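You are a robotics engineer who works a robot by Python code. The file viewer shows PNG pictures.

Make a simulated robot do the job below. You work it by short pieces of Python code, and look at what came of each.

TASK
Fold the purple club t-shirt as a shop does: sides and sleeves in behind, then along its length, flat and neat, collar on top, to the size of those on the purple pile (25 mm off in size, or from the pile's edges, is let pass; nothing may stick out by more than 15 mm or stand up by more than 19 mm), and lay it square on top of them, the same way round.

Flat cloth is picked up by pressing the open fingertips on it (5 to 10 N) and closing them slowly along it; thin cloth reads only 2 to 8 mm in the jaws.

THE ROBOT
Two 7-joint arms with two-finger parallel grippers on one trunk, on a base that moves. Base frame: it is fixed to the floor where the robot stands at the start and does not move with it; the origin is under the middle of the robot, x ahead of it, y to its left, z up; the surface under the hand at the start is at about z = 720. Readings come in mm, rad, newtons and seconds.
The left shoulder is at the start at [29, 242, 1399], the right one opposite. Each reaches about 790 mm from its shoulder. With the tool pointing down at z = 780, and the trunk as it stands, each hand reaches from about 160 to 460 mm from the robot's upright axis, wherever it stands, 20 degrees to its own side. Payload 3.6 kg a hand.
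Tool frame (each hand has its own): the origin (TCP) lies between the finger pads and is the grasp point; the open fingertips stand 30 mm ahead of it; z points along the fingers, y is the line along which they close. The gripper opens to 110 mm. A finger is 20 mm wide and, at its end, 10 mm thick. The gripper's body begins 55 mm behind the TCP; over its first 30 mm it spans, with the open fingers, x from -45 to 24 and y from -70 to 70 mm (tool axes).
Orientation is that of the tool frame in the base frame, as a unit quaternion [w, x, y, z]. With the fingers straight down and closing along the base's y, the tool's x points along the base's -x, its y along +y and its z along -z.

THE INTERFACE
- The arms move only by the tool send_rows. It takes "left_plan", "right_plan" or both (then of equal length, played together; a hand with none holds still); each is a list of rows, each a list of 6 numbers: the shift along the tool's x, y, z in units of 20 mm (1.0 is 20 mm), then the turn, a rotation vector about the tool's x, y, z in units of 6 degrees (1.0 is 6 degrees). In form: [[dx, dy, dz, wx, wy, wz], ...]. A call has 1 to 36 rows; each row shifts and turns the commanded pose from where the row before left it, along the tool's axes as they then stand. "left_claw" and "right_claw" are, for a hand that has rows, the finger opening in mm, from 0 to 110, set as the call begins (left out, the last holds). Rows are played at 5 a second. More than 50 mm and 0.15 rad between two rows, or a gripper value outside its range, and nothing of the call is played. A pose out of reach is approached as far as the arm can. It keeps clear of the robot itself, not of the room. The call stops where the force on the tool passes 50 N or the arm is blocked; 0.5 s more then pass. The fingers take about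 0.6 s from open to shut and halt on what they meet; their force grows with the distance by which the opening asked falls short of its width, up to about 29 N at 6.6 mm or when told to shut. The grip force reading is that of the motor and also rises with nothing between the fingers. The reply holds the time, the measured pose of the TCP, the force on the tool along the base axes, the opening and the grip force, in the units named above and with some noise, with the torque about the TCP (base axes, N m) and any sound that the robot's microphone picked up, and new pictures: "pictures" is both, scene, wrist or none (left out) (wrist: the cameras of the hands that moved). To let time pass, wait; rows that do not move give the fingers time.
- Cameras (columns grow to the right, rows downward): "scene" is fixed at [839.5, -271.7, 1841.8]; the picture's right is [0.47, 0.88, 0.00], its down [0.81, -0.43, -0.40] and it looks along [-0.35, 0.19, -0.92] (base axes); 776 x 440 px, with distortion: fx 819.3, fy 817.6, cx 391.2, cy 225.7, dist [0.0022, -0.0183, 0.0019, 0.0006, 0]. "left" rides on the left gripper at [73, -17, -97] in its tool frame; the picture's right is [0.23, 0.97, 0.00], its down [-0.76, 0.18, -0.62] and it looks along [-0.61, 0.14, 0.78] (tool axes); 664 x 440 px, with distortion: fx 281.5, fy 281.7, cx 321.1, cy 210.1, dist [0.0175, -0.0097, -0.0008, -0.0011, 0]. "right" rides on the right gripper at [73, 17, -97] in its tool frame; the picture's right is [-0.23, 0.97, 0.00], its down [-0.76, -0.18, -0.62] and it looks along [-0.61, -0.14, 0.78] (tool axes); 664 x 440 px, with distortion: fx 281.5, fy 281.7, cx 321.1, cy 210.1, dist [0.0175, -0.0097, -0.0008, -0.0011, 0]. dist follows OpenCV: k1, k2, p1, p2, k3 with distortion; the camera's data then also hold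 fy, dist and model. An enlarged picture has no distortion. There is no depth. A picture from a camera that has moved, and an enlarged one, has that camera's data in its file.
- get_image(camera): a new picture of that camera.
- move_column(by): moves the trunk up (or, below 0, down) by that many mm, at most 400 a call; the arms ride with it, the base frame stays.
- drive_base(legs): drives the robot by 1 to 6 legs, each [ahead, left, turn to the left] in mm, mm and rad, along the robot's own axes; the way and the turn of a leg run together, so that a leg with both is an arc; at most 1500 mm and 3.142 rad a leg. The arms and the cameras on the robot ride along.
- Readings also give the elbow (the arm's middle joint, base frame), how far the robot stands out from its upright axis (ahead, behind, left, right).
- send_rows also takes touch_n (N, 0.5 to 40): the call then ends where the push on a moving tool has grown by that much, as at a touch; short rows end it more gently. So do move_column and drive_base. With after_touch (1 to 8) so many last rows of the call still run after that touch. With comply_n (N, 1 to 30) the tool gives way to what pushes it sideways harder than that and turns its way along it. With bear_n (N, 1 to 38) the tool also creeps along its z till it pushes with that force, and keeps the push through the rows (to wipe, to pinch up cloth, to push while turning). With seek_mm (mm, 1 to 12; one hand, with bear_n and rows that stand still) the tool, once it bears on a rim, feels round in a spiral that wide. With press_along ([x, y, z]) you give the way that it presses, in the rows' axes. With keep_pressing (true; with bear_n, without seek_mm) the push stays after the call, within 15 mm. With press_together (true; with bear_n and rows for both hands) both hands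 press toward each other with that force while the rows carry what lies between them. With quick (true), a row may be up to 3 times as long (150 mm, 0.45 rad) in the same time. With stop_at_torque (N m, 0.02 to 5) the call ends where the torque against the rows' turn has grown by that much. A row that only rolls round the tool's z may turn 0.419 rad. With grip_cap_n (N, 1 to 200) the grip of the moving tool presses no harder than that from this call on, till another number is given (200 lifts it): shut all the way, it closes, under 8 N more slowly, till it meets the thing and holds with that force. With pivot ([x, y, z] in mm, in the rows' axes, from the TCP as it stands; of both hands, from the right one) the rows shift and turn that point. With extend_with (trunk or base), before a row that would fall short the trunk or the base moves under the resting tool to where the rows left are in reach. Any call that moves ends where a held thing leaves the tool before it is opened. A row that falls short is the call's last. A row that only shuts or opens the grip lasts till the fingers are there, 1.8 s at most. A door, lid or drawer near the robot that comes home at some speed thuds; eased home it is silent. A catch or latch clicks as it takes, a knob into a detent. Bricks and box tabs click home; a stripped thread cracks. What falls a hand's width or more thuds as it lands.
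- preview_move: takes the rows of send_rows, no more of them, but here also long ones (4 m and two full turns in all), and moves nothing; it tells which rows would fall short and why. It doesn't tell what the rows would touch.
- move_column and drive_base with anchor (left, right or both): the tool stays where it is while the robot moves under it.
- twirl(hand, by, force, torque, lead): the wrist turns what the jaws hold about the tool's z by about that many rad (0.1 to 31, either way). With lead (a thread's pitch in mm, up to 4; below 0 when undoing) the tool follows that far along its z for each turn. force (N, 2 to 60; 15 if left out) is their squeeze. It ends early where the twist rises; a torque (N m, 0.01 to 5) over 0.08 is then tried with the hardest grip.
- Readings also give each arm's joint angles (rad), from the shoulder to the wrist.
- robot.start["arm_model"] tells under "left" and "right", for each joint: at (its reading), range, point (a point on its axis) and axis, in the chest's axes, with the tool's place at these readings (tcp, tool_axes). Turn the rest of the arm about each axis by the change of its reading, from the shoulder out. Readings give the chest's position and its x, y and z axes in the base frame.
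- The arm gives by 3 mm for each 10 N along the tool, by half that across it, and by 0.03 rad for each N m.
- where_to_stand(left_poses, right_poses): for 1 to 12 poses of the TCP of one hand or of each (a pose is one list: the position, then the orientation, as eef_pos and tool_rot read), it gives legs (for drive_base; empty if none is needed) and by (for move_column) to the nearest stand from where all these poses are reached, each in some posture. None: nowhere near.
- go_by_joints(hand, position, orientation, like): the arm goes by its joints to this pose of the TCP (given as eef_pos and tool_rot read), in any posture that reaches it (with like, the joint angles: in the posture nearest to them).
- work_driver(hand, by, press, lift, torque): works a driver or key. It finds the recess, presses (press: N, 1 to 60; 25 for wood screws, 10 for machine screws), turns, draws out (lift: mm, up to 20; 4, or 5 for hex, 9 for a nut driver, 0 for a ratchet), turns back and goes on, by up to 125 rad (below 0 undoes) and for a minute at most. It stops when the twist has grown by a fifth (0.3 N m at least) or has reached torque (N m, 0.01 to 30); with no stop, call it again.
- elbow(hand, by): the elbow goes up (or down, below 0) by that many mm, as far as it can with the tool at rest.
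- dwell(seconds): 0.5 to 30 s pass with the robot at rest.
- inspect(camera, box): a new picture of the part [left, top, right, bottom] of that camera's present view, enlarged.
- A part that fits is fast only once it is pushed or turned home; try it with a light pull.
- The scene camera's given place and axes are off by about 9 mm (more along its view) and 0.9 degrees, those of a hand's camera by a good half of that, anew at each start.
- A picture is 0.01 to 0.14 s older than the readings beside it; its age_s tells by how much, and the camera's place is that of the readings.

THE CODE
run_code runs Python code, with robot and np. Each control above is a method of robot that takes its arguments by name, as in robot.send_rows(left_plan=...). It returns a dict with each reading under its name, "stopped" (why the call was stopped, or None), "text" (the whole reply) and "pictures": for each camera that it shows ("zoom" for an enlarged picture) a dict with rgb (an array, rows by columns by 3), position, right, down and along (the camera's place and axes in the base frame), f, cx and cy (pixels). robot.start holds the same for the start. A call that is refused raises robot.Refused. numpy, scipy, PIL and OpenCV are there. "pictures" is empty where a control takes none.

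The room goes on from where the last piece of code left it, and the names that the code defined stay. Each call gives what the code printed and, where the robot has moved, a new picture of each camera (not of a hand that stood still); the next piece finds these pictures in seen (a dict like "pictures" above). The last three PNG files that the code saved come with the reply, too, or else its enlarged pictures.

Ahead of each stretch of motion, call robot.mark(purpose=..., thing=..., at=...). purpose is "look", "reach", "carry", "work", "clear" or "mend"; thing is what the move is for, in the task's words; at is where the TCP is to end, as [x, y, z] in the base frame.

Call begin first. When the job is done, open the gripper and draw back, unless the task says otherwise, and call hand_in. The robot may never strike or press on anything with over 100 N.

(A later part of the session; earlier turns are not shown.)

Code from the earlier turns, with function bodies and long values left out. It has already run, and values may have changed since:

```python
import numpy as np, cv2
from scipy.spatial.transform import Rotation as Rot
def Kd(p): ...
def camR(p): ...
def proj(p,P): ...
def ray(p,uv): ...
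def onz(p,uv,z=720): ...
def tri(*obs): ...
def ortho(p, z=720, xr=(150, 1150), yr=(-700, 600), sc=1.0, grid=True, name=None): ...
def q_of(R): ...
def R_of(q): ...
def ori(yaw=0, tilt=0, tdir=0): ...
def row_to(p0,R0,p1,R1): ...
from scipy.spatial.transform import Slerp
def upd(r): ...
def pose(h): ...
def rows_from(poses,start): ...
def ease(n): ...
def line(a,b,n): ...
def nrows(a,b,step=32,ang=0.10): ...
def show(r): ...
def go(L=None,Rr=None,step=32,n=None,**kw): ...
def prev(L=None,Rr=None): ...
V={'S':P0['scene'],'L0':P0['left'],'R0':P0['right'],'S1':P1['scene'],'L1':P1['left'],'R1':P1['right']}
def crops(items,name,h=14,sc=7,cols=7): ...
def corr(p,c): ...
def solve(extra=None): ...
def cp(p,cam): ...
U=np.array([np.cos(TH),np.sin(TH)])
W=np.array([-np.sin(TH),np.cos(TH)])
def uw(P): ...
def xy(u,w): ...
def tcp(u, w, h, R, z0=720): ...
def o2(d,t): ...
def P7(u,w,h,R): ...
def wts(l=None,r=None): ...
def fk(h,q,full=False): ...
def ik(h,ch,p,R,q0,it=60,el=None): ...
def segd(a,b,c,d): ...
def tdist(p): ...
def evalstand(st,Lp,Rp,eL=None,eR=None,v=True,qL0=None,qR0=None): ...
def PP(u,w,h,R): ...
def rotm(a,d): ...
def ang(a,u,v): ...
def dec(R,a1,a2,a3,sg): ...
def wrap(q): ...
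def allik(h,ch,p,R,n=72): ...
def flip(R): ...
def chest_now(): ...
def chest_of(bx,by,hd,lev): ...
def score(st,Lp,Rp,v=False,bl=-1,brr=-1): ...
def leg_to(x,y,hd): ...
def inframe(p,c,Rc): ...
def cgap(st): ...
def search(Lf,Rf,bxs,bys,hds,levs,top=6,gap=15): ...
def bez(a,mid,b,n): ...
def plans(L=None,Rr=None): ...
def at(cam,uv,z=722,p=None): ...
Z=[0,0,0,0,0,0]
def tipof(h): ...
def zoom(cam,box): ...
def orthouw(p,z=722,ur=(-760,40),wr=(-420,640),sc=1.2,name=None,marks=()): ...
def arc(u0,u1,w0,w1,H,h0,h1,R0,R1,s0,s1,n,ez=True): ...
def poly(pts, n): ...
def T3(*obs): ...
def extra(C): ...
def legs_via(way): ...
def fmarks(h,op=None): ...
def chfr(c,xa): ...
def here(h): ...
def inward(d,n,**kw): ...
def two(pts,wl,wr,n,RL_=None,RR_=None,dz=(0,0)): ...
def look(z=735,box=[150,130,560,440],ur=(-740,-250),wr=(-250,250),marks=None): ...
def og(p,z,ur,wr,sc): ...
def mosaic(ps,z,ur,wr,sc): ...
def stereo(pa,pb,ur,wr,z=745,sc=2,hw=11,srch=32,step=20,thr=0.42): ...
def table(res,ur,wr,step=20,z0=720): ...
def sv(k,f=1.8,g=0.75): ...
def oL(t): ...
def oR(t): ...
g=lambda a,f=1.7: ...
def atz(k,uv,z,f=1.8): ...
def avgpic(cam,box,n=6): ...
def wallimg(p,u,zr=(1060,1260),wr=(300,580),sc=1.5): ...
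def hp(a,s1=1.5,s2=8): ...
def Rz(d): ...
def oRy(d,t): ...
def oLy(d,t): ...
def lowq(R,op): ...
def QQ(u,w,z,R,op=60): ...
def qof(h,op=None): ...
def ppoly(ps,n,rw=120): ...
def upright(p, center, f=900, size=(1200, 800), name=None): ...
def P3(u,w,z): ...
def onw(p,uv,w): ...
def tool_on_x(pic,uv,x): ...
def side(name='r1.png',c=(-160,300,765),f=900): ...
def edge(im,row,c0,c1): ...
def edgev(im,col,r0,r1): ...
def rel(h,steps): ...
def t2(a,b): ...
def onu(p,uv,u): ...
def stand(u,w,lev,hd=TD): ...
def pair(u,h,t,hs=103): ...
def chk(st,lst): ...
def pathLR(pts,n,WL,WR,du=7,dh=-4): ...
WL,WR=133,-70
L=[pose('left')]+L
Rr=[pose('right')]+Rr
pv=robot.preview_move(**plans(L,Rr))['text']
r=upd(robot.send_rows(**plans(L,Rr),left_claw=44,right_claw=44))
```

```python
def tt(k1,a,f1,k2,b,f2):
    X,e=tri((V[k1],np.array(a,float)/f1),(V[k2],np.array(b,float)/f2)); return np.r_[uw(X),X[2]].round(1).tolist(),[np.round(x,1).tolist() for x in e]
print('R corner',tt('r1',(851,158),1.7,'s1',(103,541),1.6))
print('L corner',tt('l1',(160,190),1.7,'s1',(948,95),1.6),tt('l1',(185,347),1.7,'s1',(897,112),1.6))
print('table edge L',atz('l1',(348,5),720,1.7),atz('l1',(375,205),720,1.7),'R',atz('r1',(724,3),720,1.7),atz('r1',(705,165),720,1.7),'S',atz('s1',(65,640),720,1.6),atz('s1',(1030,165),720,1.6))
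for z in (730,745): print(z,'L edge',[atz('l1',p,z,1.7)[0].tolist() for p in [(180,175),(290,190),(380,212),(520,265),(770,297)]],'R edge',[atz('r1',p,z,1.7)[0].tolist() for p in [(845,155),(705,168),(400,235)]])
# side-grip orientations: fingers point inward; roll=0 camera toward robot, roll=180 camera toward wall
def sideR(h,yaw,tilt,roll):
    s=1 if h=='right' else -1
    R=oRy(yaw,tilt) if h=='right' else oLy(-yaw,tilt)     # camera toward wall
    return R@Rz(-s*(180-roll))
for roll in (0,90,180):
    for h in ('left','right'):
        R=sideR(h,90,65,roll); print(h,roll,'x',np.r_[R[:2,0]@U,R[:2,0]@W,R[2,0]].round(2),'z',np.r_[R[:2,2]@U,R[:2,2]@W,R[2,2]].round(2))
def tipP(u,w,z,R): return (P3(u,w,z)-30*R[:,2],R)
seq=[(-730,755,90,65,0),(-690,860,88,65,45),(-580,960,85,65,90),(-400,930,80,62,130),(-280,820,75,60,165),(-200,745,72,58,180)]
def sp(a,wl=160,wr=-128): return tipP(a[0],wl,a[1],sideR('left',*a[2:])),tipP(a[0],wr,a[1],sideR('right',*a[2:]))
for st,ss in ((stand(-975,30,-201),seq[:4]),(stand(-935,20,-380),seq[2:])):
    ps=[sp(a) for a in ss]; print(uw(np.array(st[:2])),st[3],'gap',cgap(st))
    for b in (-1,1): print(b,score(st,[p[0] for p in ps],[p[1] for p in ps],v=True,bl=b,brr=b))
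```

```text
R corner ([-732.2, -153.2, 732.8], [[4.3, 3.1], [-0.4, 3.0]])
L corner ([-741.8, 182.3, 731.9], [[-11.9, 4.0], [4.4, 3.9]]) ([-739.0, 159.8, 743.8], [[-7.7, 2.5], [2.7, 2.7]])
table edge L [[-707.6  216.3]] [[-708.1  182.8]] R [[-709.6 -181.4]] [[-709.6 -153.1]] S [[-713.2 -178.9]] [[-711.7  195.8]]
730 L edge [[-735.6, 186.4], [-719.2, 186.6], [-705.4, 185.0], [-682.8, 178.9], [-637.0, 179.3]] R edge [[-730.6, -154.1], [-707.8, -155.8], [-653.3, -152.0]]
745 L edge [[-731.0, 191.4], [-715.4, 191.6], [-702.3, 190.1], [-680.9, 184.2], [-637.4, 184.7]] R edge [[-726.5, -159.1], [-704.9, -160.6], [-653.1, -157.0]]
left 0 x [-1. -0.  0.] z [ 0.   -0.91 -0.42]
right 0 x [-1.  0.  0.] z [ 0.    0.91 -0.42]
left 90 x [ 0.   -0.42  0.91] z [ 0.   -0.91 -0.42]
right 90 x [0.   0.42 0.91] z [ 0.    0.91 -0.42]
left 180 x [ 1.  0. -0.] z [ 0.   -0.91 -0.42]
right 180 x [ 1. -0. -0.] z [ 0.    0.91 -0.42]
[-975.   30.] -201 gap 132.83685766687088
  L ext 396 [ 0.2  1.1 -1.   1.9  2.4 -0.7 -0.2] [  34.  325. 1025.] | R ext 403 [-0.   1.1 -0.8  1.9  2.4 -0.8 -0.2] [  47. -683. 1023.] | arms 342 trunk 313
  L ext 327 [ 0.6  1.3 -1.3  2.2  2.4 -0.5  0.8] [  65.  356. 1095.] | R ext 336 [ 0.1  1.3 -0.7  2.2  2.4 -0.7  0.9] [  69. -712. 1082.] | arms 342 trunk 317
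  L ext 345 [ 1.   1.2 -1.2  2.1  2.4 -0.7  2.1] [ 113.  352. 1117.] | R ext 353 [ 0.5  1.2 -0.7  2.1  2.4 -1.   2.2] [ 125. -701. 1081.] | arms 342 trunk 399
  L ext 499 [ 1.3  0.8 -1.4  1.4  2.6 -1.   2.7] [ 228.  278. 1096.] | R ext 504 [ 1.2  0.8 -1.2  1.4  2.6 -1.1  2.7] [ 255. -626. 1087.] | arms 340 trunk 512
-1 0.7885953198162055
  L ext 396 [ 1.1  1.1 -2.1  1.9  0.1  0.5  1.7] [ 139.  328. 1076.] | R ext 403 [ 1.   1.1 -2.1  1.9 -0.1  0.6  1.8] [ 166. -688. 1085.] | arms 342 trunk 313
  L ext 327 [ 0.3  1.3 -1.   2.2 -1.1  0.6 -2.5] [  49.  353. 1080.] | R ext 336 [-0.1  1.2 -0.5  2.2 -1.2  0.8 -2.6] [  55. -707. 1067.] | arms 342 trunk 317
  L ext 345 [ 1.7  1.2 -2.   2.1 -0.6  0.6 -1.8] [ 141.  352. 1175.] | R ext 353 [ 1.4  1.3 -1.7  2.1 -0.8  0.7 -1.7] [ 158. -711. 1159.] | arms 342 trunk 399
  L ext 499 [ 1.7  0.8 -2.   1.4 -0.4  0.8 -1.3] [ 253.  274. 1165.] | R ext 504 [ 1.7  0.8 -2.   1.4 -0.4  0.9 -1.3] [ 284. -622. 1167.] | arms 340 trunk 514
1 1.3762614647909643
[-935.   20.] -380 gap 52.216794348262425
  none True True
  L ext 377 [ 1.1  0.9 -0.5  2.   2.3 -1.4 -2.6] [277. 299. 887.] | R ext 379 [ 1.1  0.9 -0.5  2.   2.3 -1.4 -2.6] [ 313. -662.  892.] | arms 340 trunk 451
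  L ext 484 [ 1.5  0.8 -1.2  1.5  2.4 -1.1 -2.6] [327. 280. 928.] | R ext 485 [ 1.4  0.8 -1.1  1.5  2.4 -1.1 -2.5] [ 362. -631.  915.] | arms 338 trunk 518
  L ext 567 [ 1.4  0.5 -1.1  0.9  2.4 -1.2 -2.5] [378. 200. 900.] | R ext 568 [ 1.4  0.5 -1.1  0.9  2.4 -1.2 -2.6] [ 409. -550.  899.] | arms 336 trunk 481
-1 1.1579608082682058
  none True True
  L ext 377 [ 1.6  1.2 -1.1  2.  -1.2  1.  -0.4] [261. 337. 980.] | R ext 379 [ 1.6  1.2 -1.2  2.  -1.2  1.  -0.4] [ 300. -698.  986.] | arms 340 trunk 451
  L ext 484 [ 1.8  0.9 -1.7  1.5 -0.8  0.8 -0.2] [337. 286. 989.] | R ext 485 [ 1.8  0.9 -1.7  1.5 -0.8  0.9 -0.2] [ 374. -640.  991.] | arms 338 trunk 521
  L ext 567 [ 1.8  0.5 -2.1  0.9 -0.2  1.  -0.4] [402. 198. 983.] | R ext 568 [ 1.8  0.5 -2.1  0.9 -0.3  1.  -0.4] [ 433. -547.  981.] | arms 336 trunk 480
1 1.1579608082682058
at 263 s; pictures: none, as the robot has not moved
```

```python
RL0=sideR('left',80,62,0); RR0=sideR('right',80,62,0); OP=64
preL=QQ(-730,222,712,RL0,OP); preR=QQ(-729,-190,712,RR0,OP)
def lowest(p,R):
    pts=np.array([[x,y,z] for x in (-45,24) for y in (-70,70) for z in (-55,-85)]); X=p+pts@R.T; i=np.argsort(X[:,2])[:2]; return [np.r_[uw(x),x[2]].round(0).tolist() for x in X[i]]
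print(lowest(*preL),lowest(*preR))
L=ppoly([pose('left'),QQ(-690,255,830,sideR('left',45,40,15)@np.eye(3),OP) if False else (P3(-700,280,890),Slerp([0,1],Rot.from_matrix([pose('left')[1],RL0]))(0.55).as_matrix()),QQ(-742,245,745,RL0,OP),preL],22)
Rr=ppoly([pose('right'),(P3(-700,-245,890),Slerp([0,1],Rot.from_matrix([pose('right')[1],RR0]))(0.55).as_matrix()),QQ(-741,-213,745,RR0,OP),preR],22)
a=plans(L,Rr); print(np.abs(np.array(a['left_plan'])).max(0).round(2))
pv=robot.preview_move(**a)['text']; print(pv)
```

```text
[[-701.0, 317.0, 727.0], [-769.0, 305.0, 727.0]] [[-700.0, -285.0, 727.0], [-768.0, -273.0, 727.0]]
[0.67 0.39 0.83 0.56 0.43 0.99]
every row is in reach
at 263 s; pictures: scene
```

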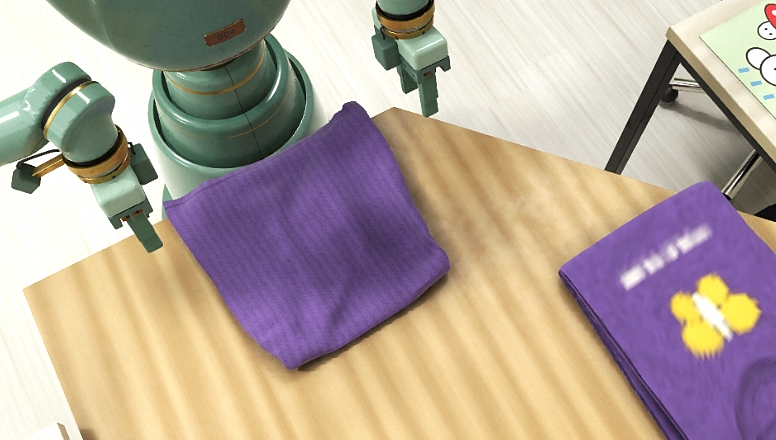

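```python
robot.mark(purpose='mend',thing='hem corners of the purple club t-shirt, to turn the hem back',at=[float(x) for x in preL[0]])
r=upd(robot.send_rows(**a,left_claw=OP,right_claw=OP)); show(r); print(qof('left'),qof('right'))
zl=zoom('left',[104,0,534,285]); zr=zoom('right',[130,0,560,285])
ul=upright(zl,P3(-722,170,732),f=1000,size=(1300,700),name='l1.png'); ur=upright(zr,P3(-722,-135,728),f=1000,size=(1300,700),name='r1.png')
```

```text
t 268.7 stopped: None
left [194.2  26.8 763. ] z [ 0.19 -0.86 -0.47] y [-0.1   0.46 -0.88] F [-0.4, 0.8, -0.1] open 64.2 grip 0.0 elbow [2.1, 344.2, 1043.1] q [0.044, 1.148, -0.941, 1.934, 2.494, -0.508, -0.326]
right [ 212.2 -398.5  762.8] z [ 0.11  0.87 -0.47] y [0.06 0.47 0.88] F [-0.2, 1.1, -0.3] open 63.8 grip 0.1 elbow [30.9, -694.9, 1056.1] q [-0.157, 1.176, -0.696, 1.871, 2.608, -0.675, -0.377]
base [-46.4, -174.7, 0.046] chest [5.0, -173.6, 1196.4] [0.9891, 0.0482, -0.1391] travel [-310.0, 453.0] out [290.0, 290.0, 590.0, 600.0]
["left joints allow a turn about the tool's z of: [3.316, -3.665]", "right joints allow a turn about the tool's z of: [3.491, -3.316]"]
[-729.2  222.7  711.7] [-729.3 -190.   711.7]
at 269 s; pictures: scene, right, left, l1.png, r1.png
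```

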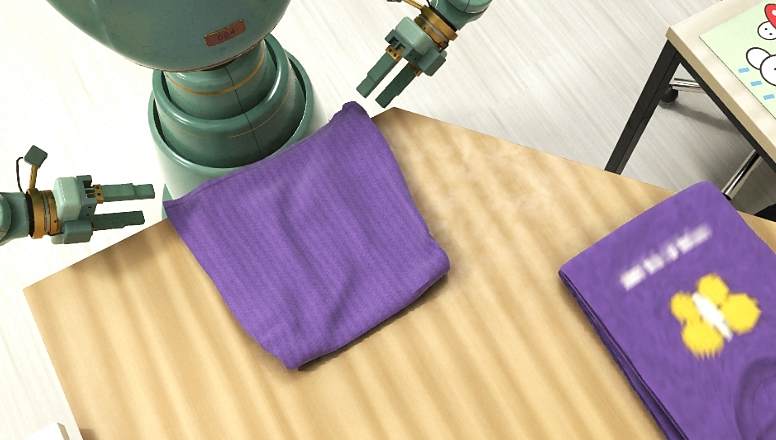

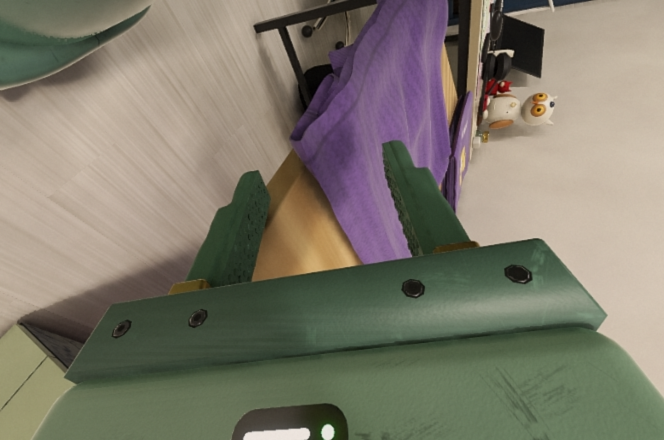

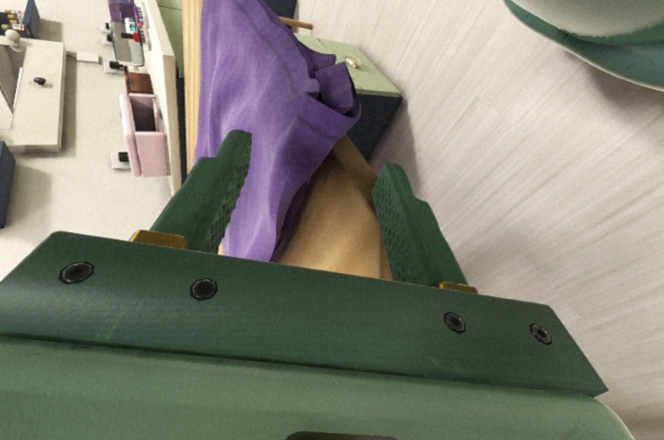

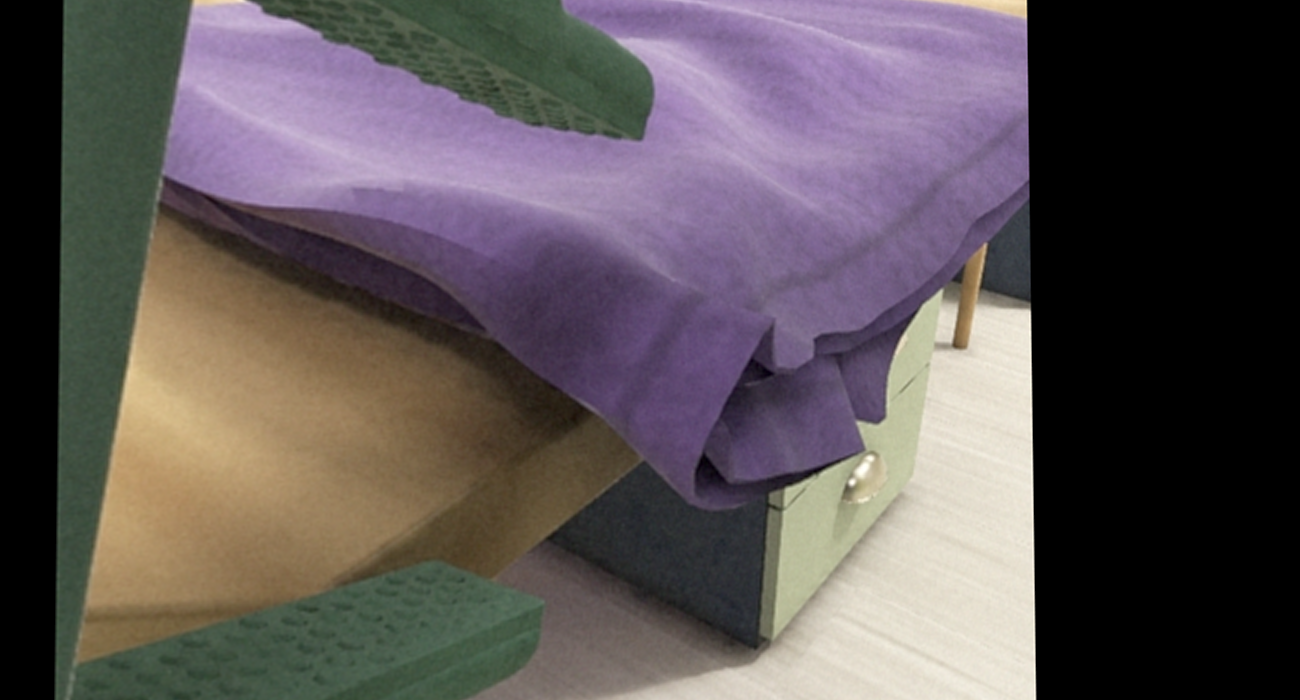

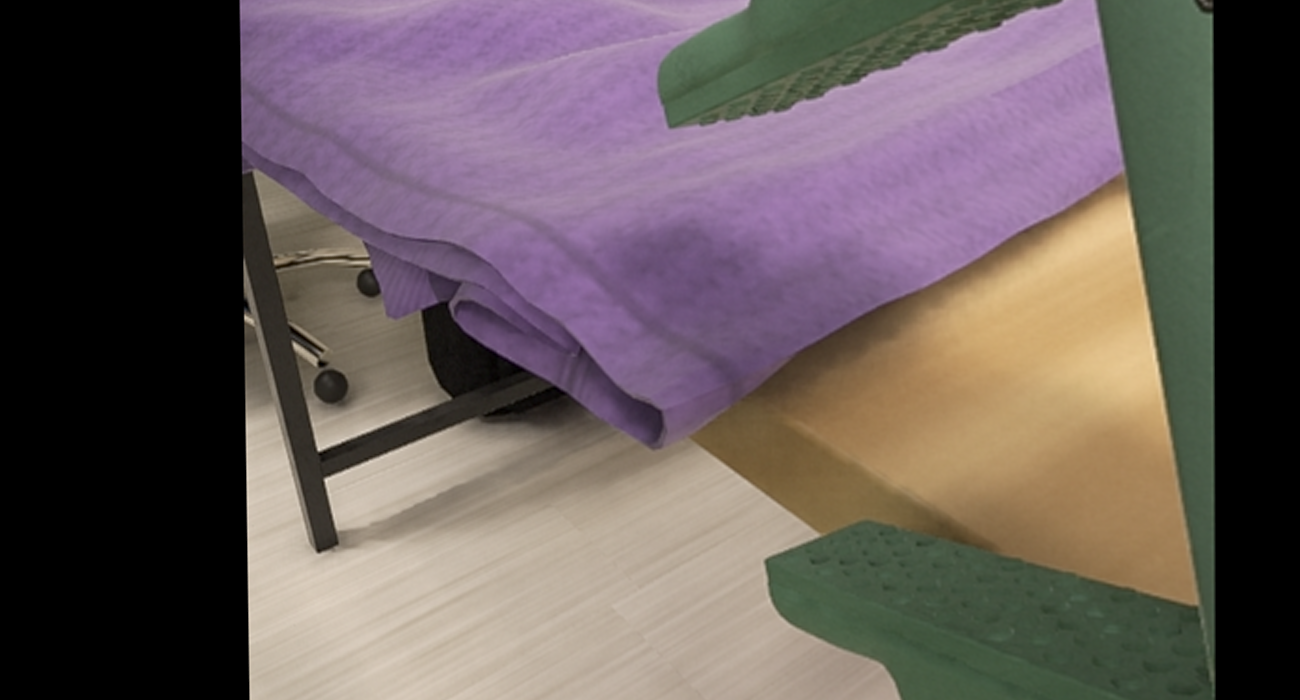

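```python
zl=avgpic('left',[270,30,400,170],3); zr=avgpic('right',[270,30,400,170],3)
for z_ in (zl,zr): z_['rgb']=np.clip(z_['rgb']*1.35,0,255)
print('R',[onu(ur,p,-733) for p in [(660,445),(665,415),(575,380),(580,352),(455,305),(440,240),(390,315)]])
print('L',[onu(ul,p,-740) for p in [(700,500),(770,320),(705,455),(750,378),(813,360),(862,450),(838,358),(885,420)]])
ul2=upright(zl,P3(-738,145,728),f=2600,size=(1300,900),name='l1.png'); ur2=upright(zr,P3(-733,-115,728),f=2600,size=(1300,900),name='r1.png')
print(uw(zl['position']),zl['position'][2],uw(zr['position']),zr['position'][2])
```

```text
R [[-733.0, -152.2, 721.2], [-733.0, -153.6, 728.3], [-733.0, -125.8, 720.9], [-733.0, -128.0, 728.2], [-733.0, -76.4, 715.6], [-733.0, -72.5, 730.4], [-733.0, -35.5, 694.6]]
L [[-740.0, 180.3, 714.0], [-740.0, 160.4, 739.6], [-740.0, 179.2, 722.7], [-740.0, 166.0, 730.9], [-740.0, 142.7, 723.3], [-740.0, 113.0, 685.2], [-740.0, 131.6, 718.4], [-740.0, 101.4, 687.2]]
[-811.81267307  291.12421045] 819.6764925898759 [-818.72165197 -261.60894547] 825.5062550526558
at 269 s; pictures: l1.png, r1.png
```

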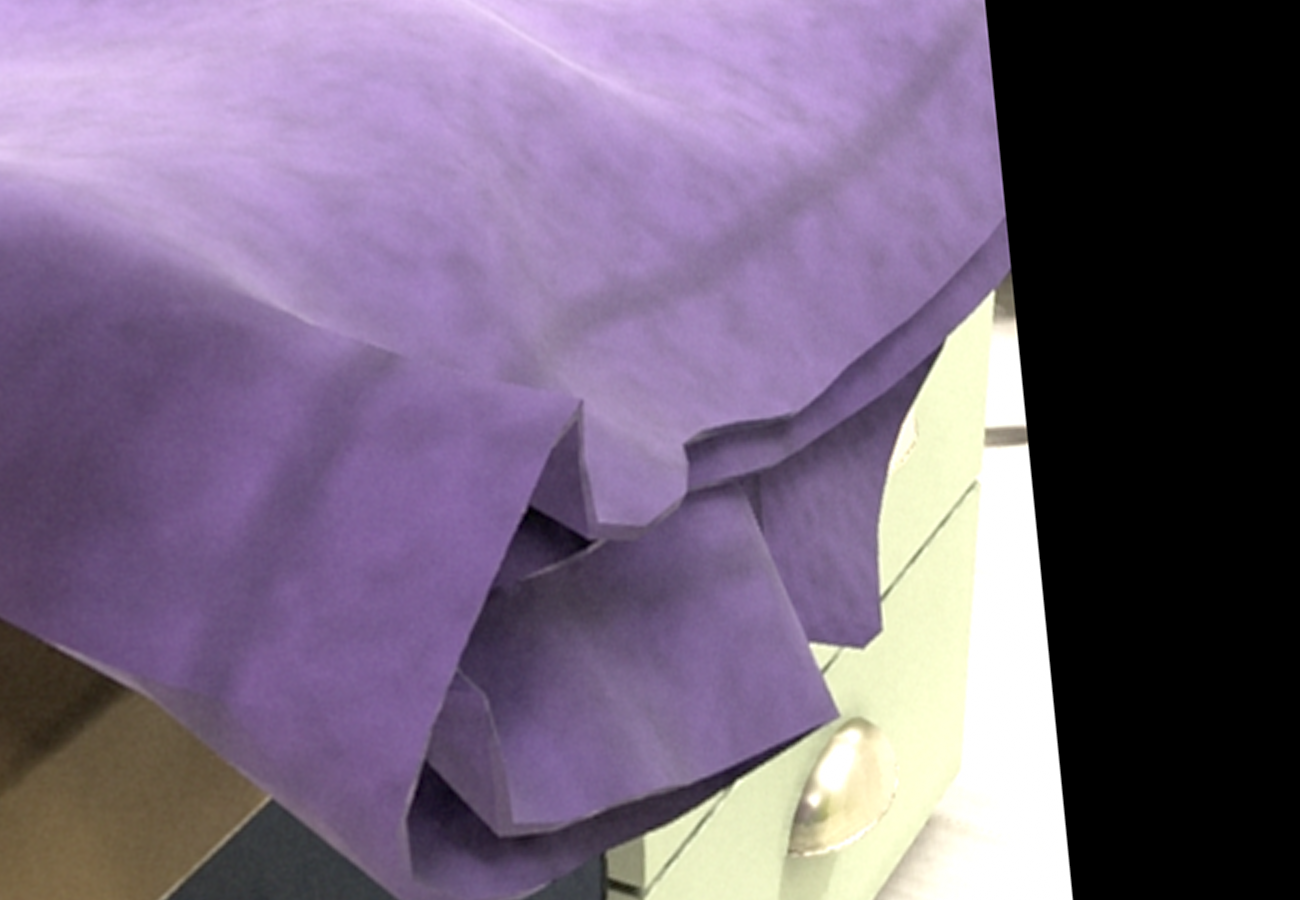

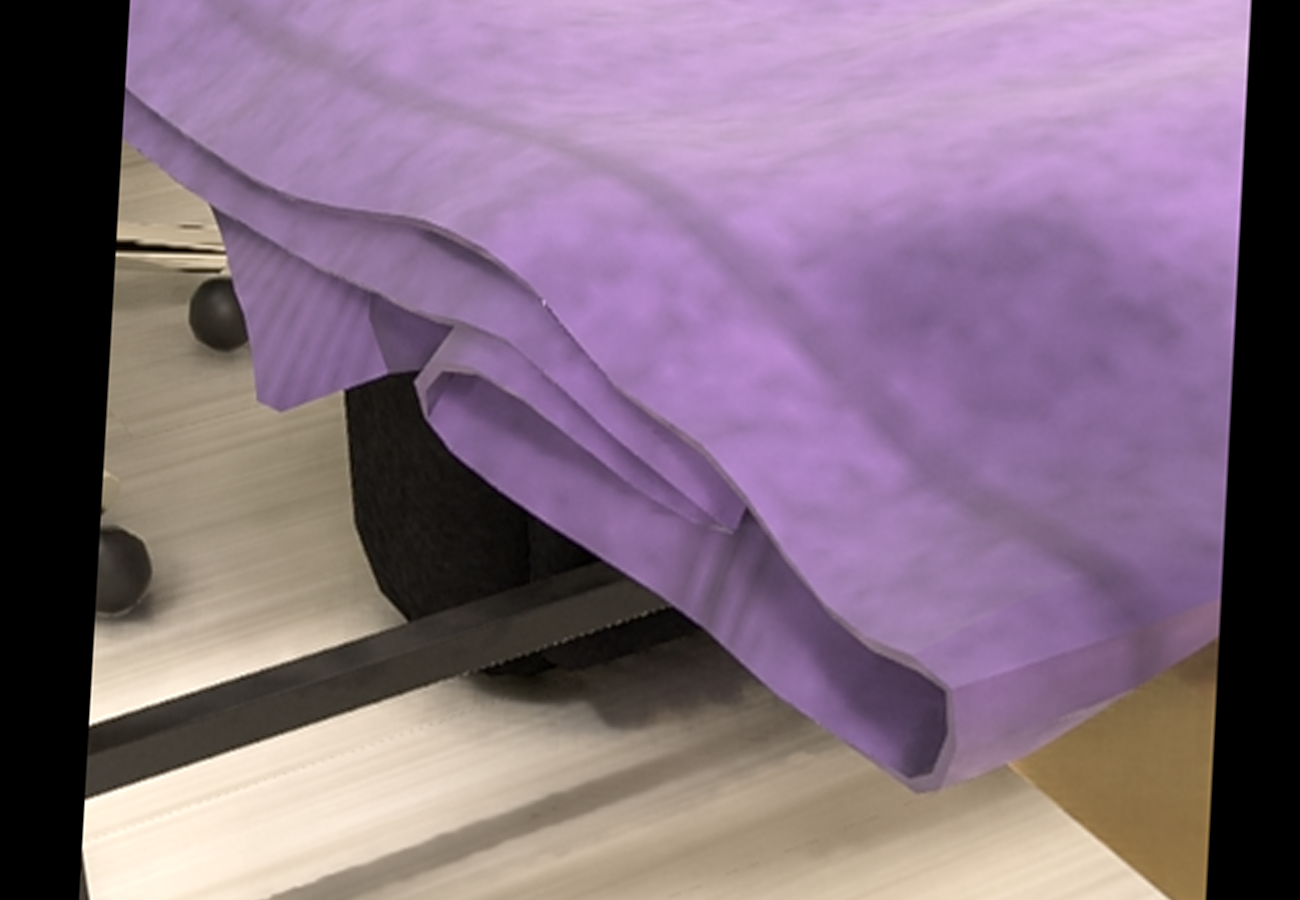

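```python
L=ppoly([pose('left'),QQ(-734,205,700,RL0,OP),QQ(-734,174,699,RL0,OP),QQ(-733,168,716,RL0,OP),QQ(-730,162,742,RL0,OP)],12)
Rr=ppoly([pose('right'),QQ(-726,-168,709,RR0,OP),QQ(-725.5,-138,708,RR0,OP),QQ(-725,-130,722,RR0,OP),QQ(-722,-120,744,RR0,OP)],12)
pv=robot.preview_move(**plans(L,Rr))['text']; print(pv); assert pv.startswith('every')
r=upd(robot.send_rows(**plans(L,Rr),touch_n=4)); print(r['stopped'],qof('left'),qof('right'))
def sides(cl,cr,f=1200):
    zl=zoom('left',[174,20,504,240]); zr=zoom('right',[160,20,490,240])
    return upright(zl,P3(*cl),f=f,size=(1300,750),name='l1.png'),upright(zr,P3(*cr),f=f,size=(1300,750),name='r1.png')
ul,ur=sides((-725,160,750),(-720,-118,750))
```

```text
every row is in reach
None [-730.4  162.5  742.2] [-721.6 -120.2  744.5]
at 274 s; pictures: scene, right, left, l1.png, r1.png
```

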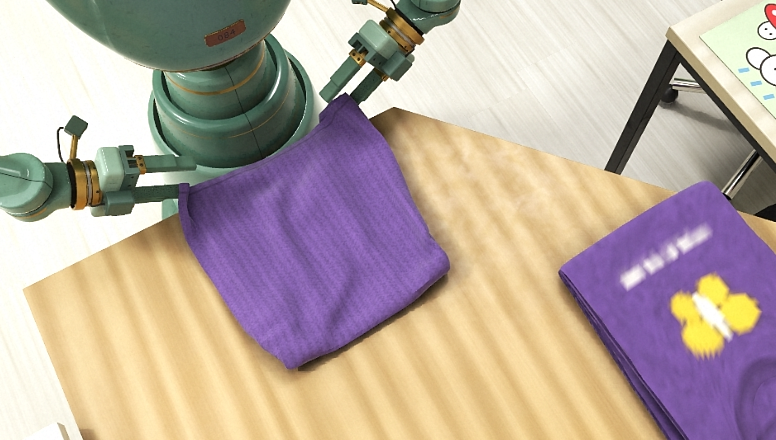

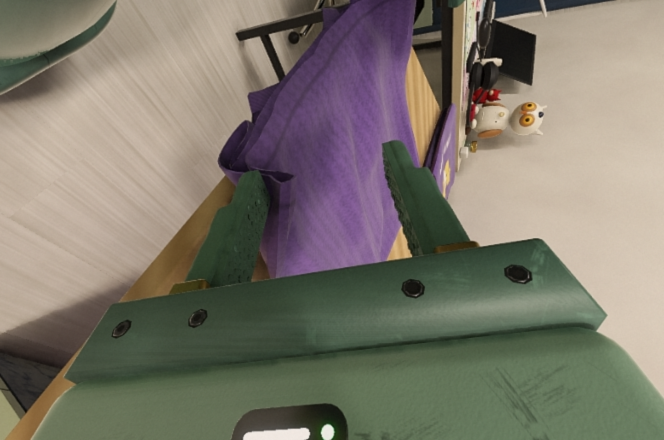

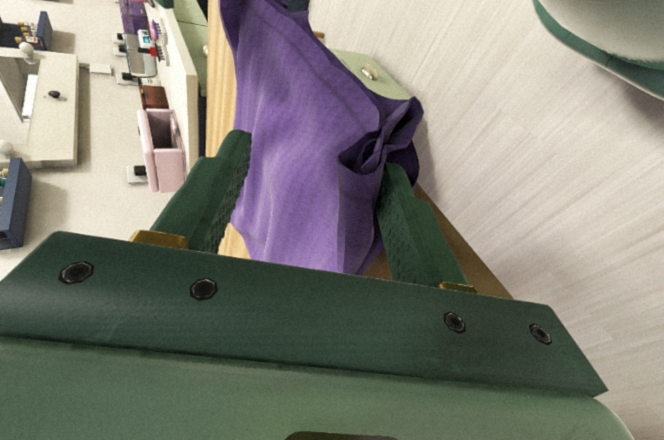

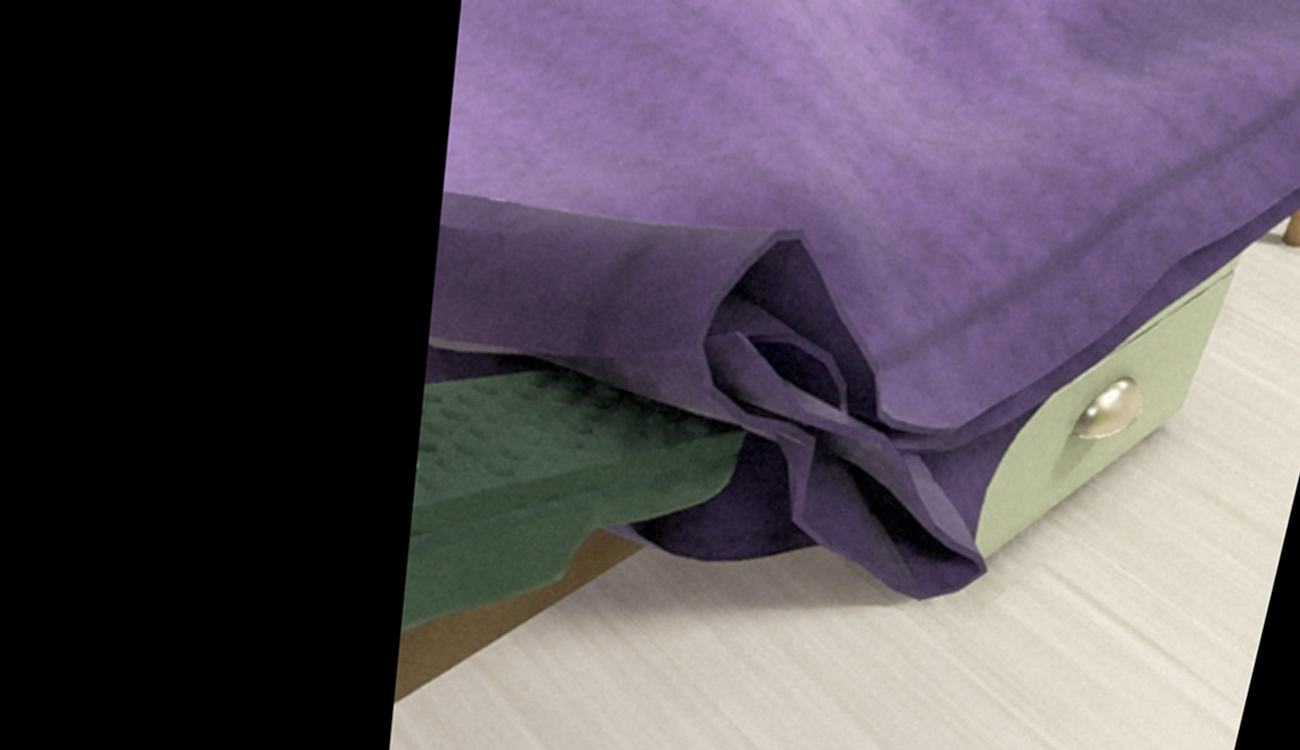

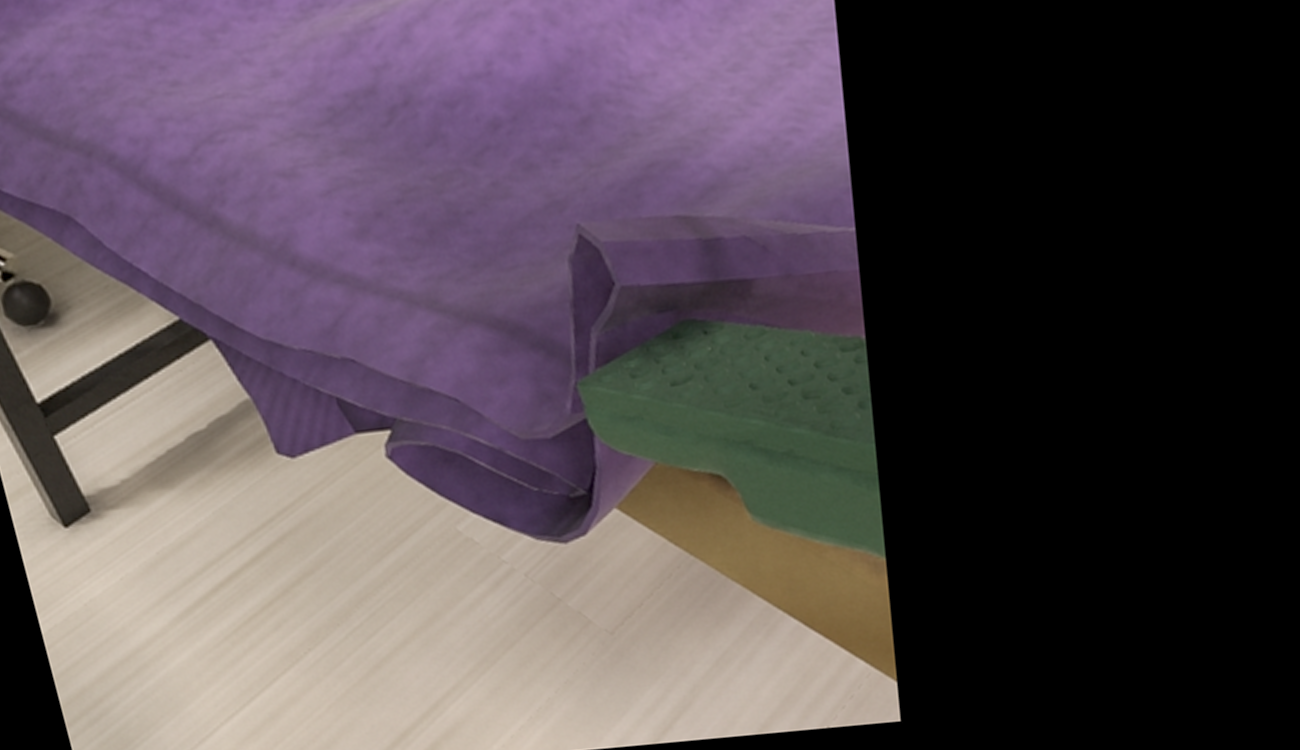

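```python
def ydown(h,d,n): 
    R=pose(h)[1]; s=-1 if R[2,1]>0 else 1; return [[0,s*d/n/20,0,0,0,0]]*n
r=upd(robot.send_rows(left_plan=[Z]+ydown('left',20,4)+[Z]*3,right_plan=[Z]+ydown('right',20,4)+[Z]*3,left_claw=0,right_claw=0,grip_cap_n=25)); show(r)
ul,ur=sides((-725,155,762),(-720,-115,762))
```

```text
t 276.9 stopped: None
left [193.5 -24.3 776.4] z [ 0.19 -0.86 -0.47] y [-0.1   0.46 -0.88] F [-0.3, 0.8, 0.0] open 2.9 grip 29.9 elbow [23.0, 336.1, 1029.9] q [0.204, 1.101, -1.136, 2.033, 2.21, -0.332, -0.11]
right [ 215.7 -337.5  777.5] z [ 0.12  0.87 -0.47] y [0.06 0.47 0.88] F [-0.4, 1.3, -0.2] open 0.2 grip 0.0 elbow [48.0, -686.0, 1038.9] q [0.007, 1.127, -0.874, 2.002, 2.304, -0.482, -0.14]
base [-46.4, -174.7, 0.046] chest [5.0, -173.6, 1196.4] [0.9891, 0.0482, -0.1391] travel [-310.0, 453.0] out [290.0, 290.0, 580.0, 590.0]
["left joints allow a turn about the tool's z of: [3.316, -3.665]", "right joints allow a turn about the tool's z of: [3.665, -3.316]"]
at 277 s; pictures: scene, right, left, l1.png, r1.png
```

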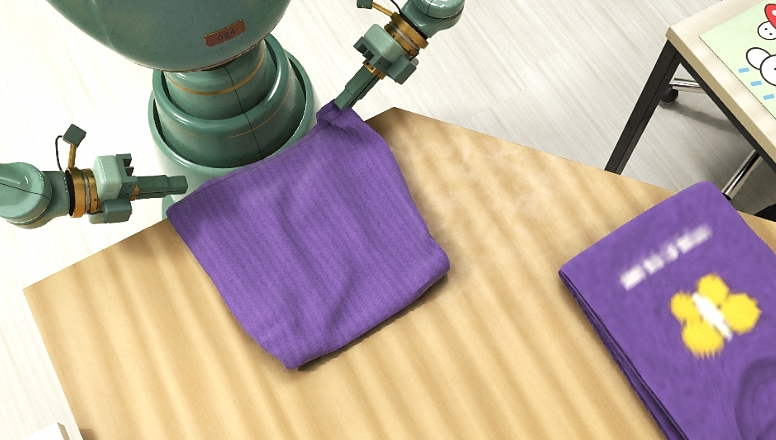

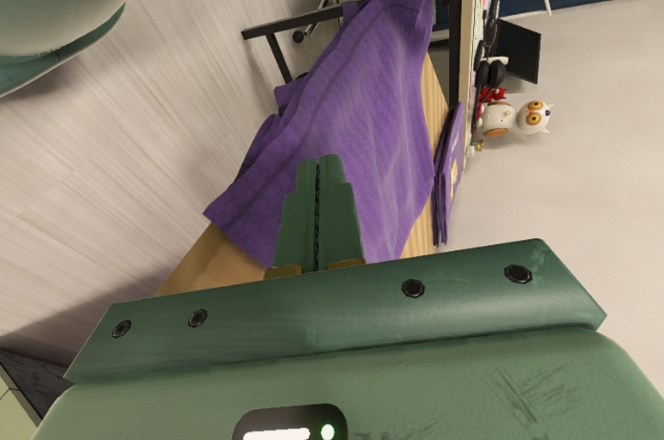

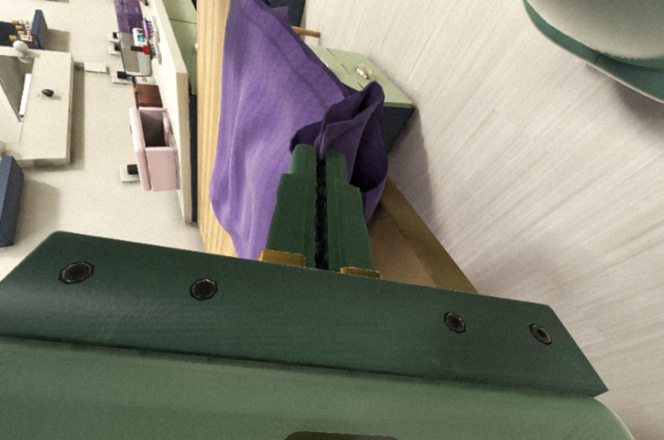

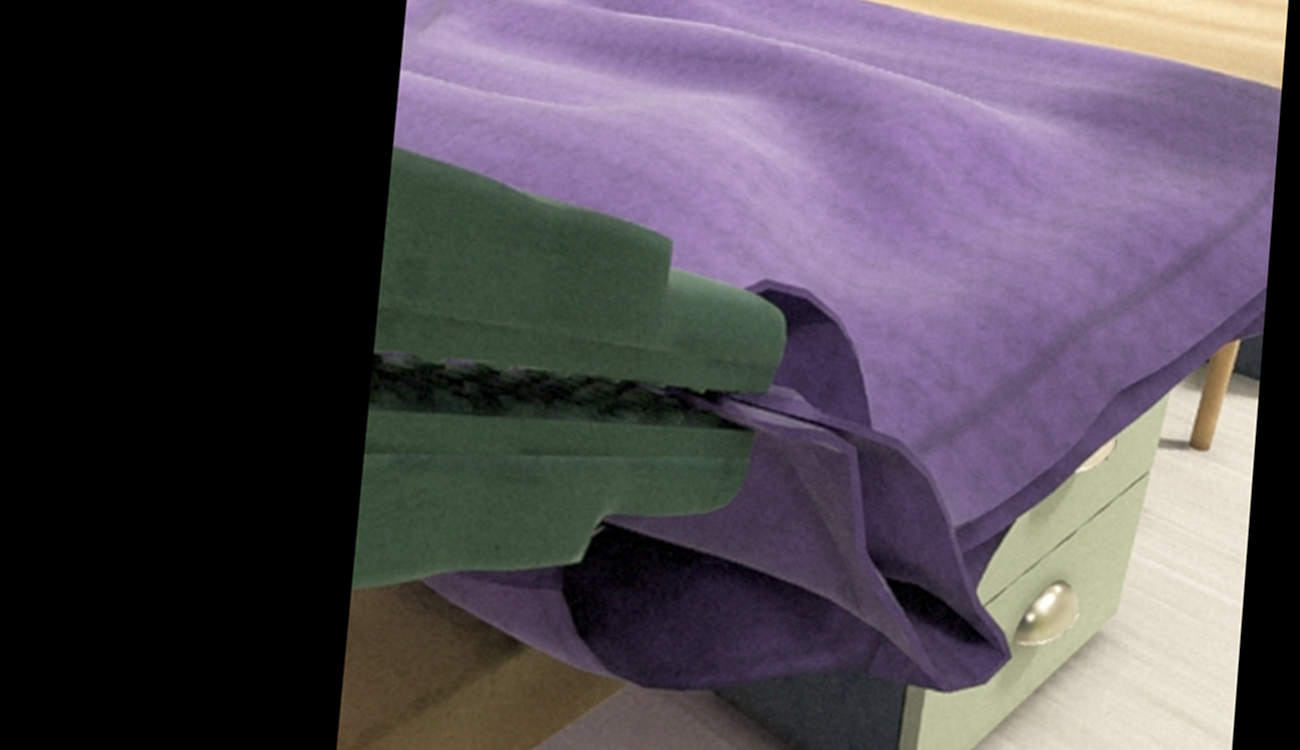

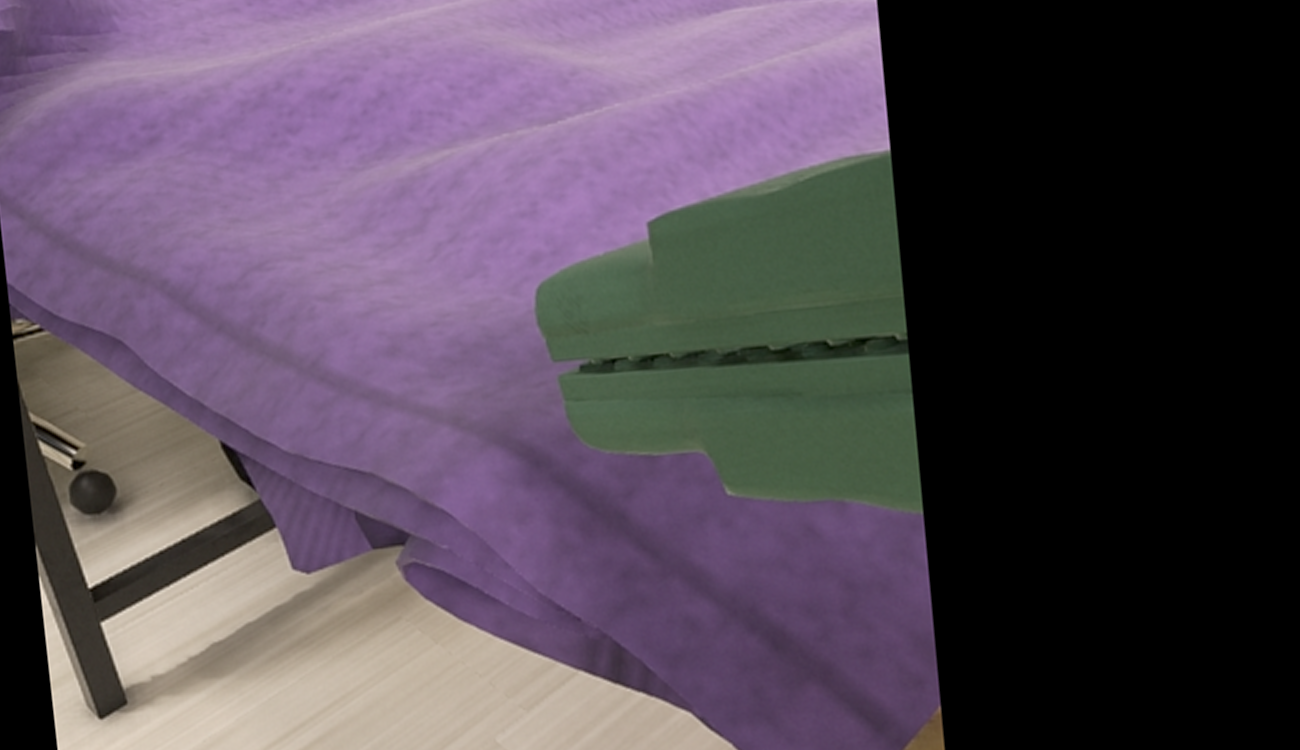

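```python
RR1=sideR('right',68,76,0); O2=44
Rr=ppoly([pose('right'),QQ(-738,-172,740,sideR('right',74,68,0),O2),QQ(-744,-180,702,RR1,O2),QQ(-735,-150,698,RR1,O2),QQ(-725.5,-121,698,RR1,O2)],14)
print(lowest(*Rr[-1]))
pv=robot.preview_move(**plans(None,Rr))['text']; print(pv); assert pv.startswith('every')
r=upd(robot.send_rows(**plans(None,Rr),right_claw=O2)); print(r['stopped'],qof('right'),r['right_wrist_force'])
ul,ur=sides((-725,155,762),(-722,-125,722))
```

```text
[[-718.0, -223.0, 682.0], [-782.0, -197.0, 682.0]]
every row is in reach
None [-725.7 -121.1  698.5] [-0.7, 1.2, -0.2]
at 280 s; pictures: scene, right, l1.png, r1.png
```

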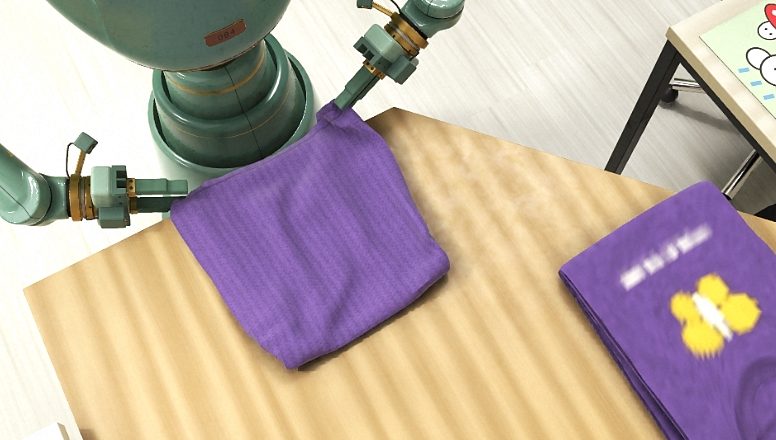

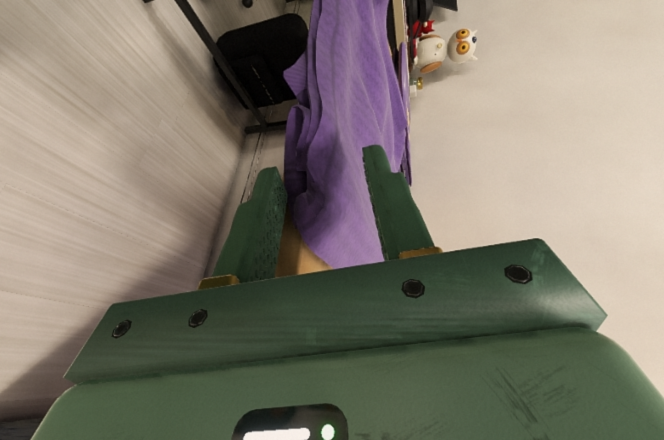

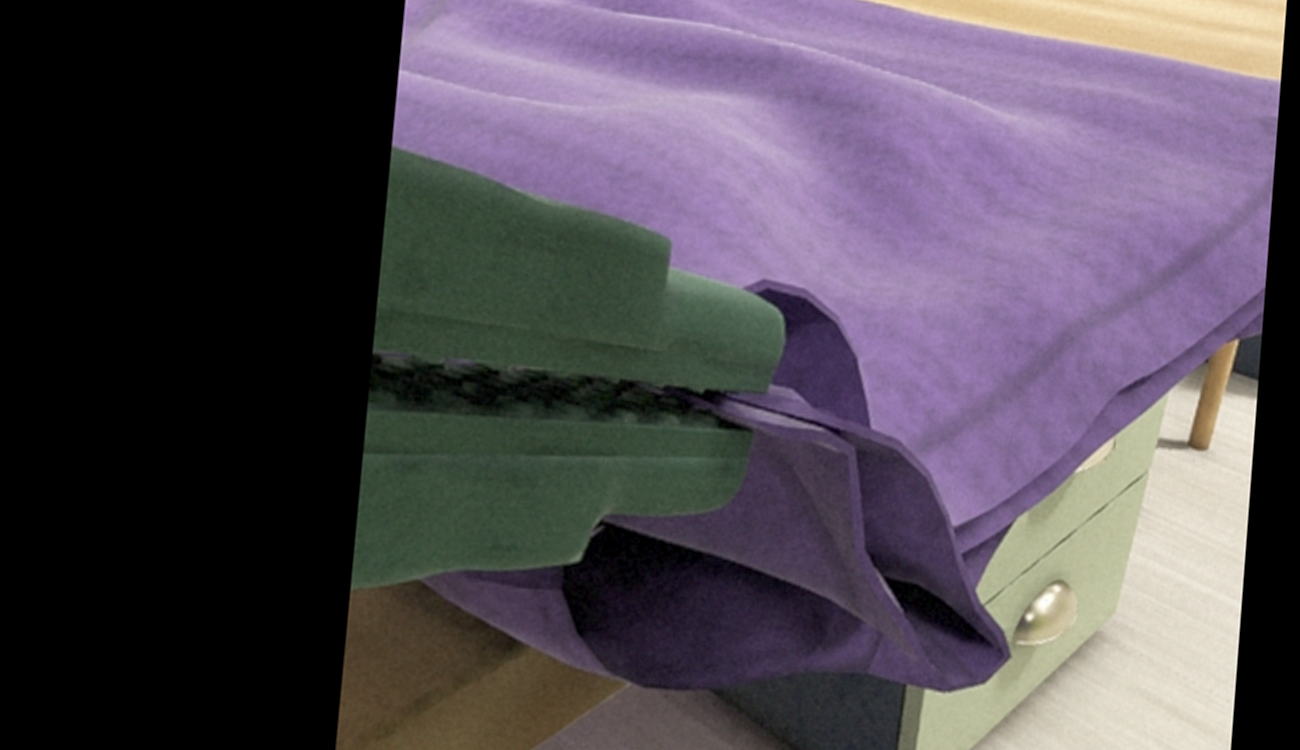

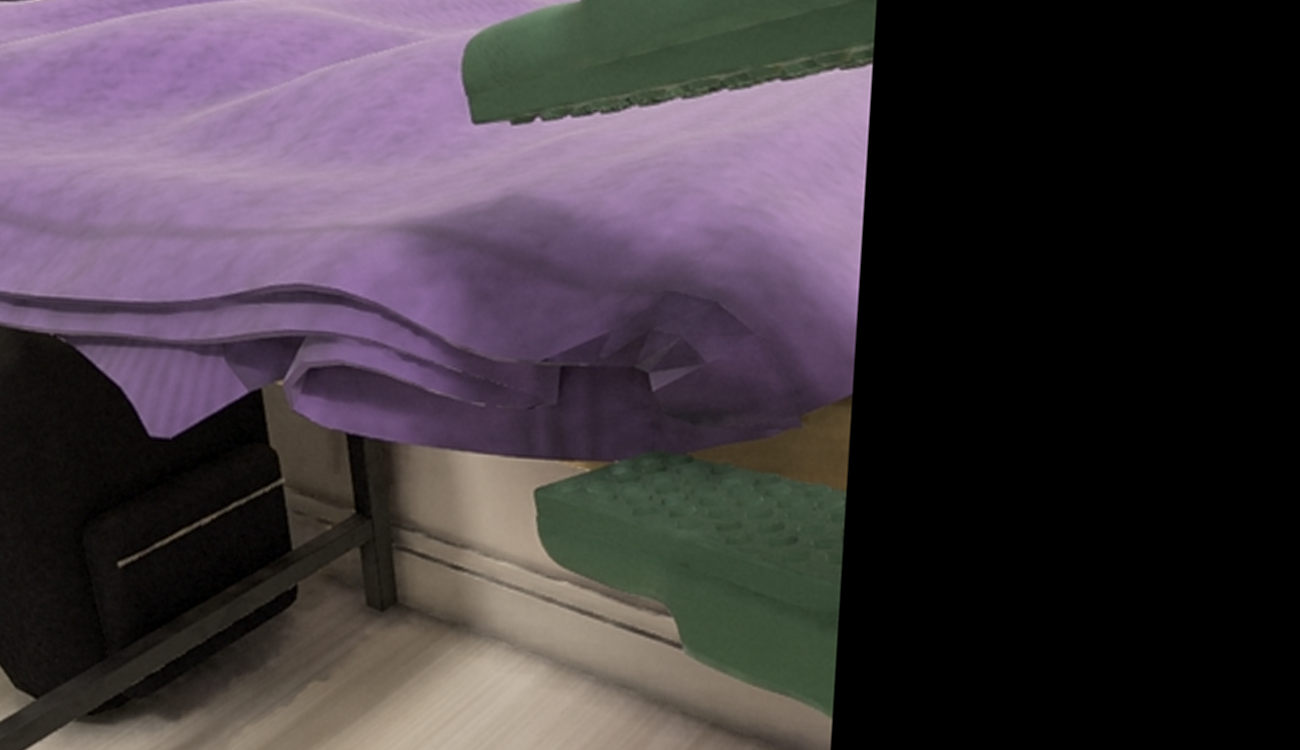

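```python
r=upd(robot.send_rows(right_plan=rel('right',[(0,5,0),(0,5,1)])))
r=upd(robot.send_rows(right_plan=rel('right',[(0,0,0),(-0.5,0,2),(-0.5,0,2),(0,0,2),(0,0,2)])+[Z]*3,right_claw=0,grip_cap_n=25)); show(r)
ul,ur=sides((-725,155,762),(-722,-115,735))
for h in ('left','right'):
    p,R=pose(h); t=p+30*R[:,2]; print(h,uw(t).round(1),t[2].round(1))
```

```text
t 283.9 stopped: None
left [193.5 -24.3 776.4] z [ 0.19 -0.86 -0.47] y [-0.1   0.46 -0.88] F [-0.4, 0.8, 0.1] open 2.9 grip 29.1 elbow [23.0, 336.1, 1029.9] q [0.204, 1.1, -1.136, 2.032, 2.211, -0.333, -0.112]
right [ 205.5 -333.1  745. ] z [ 0.33  0.91 -0.24] y [0.09 0.22 0.97] F [-0.4, 1.2, -0.5] open 3.2 grip 28.2 elbow [-67.0, -601.1, 965.0] q [-0.426, 0.649, -0.302, 1.758, 2.445, -0.89, -0.318]
base [-46.4, -174.7, 0.046] chest [4.9, -173.6, 1196.7] [0.9891, 0.0482, -0.1388] travel [-310.0, 453.0] out [280.0, 290.0, 580.0, 500.0]
["right joints allow a turn about the tool's z of: [3.665, -3.142]"]
left [-728.7  152. ] 762.4
right [-723.5 -103.9] 737.8
at 284 s; pictures: scene, right, l1.png, r1.png
```

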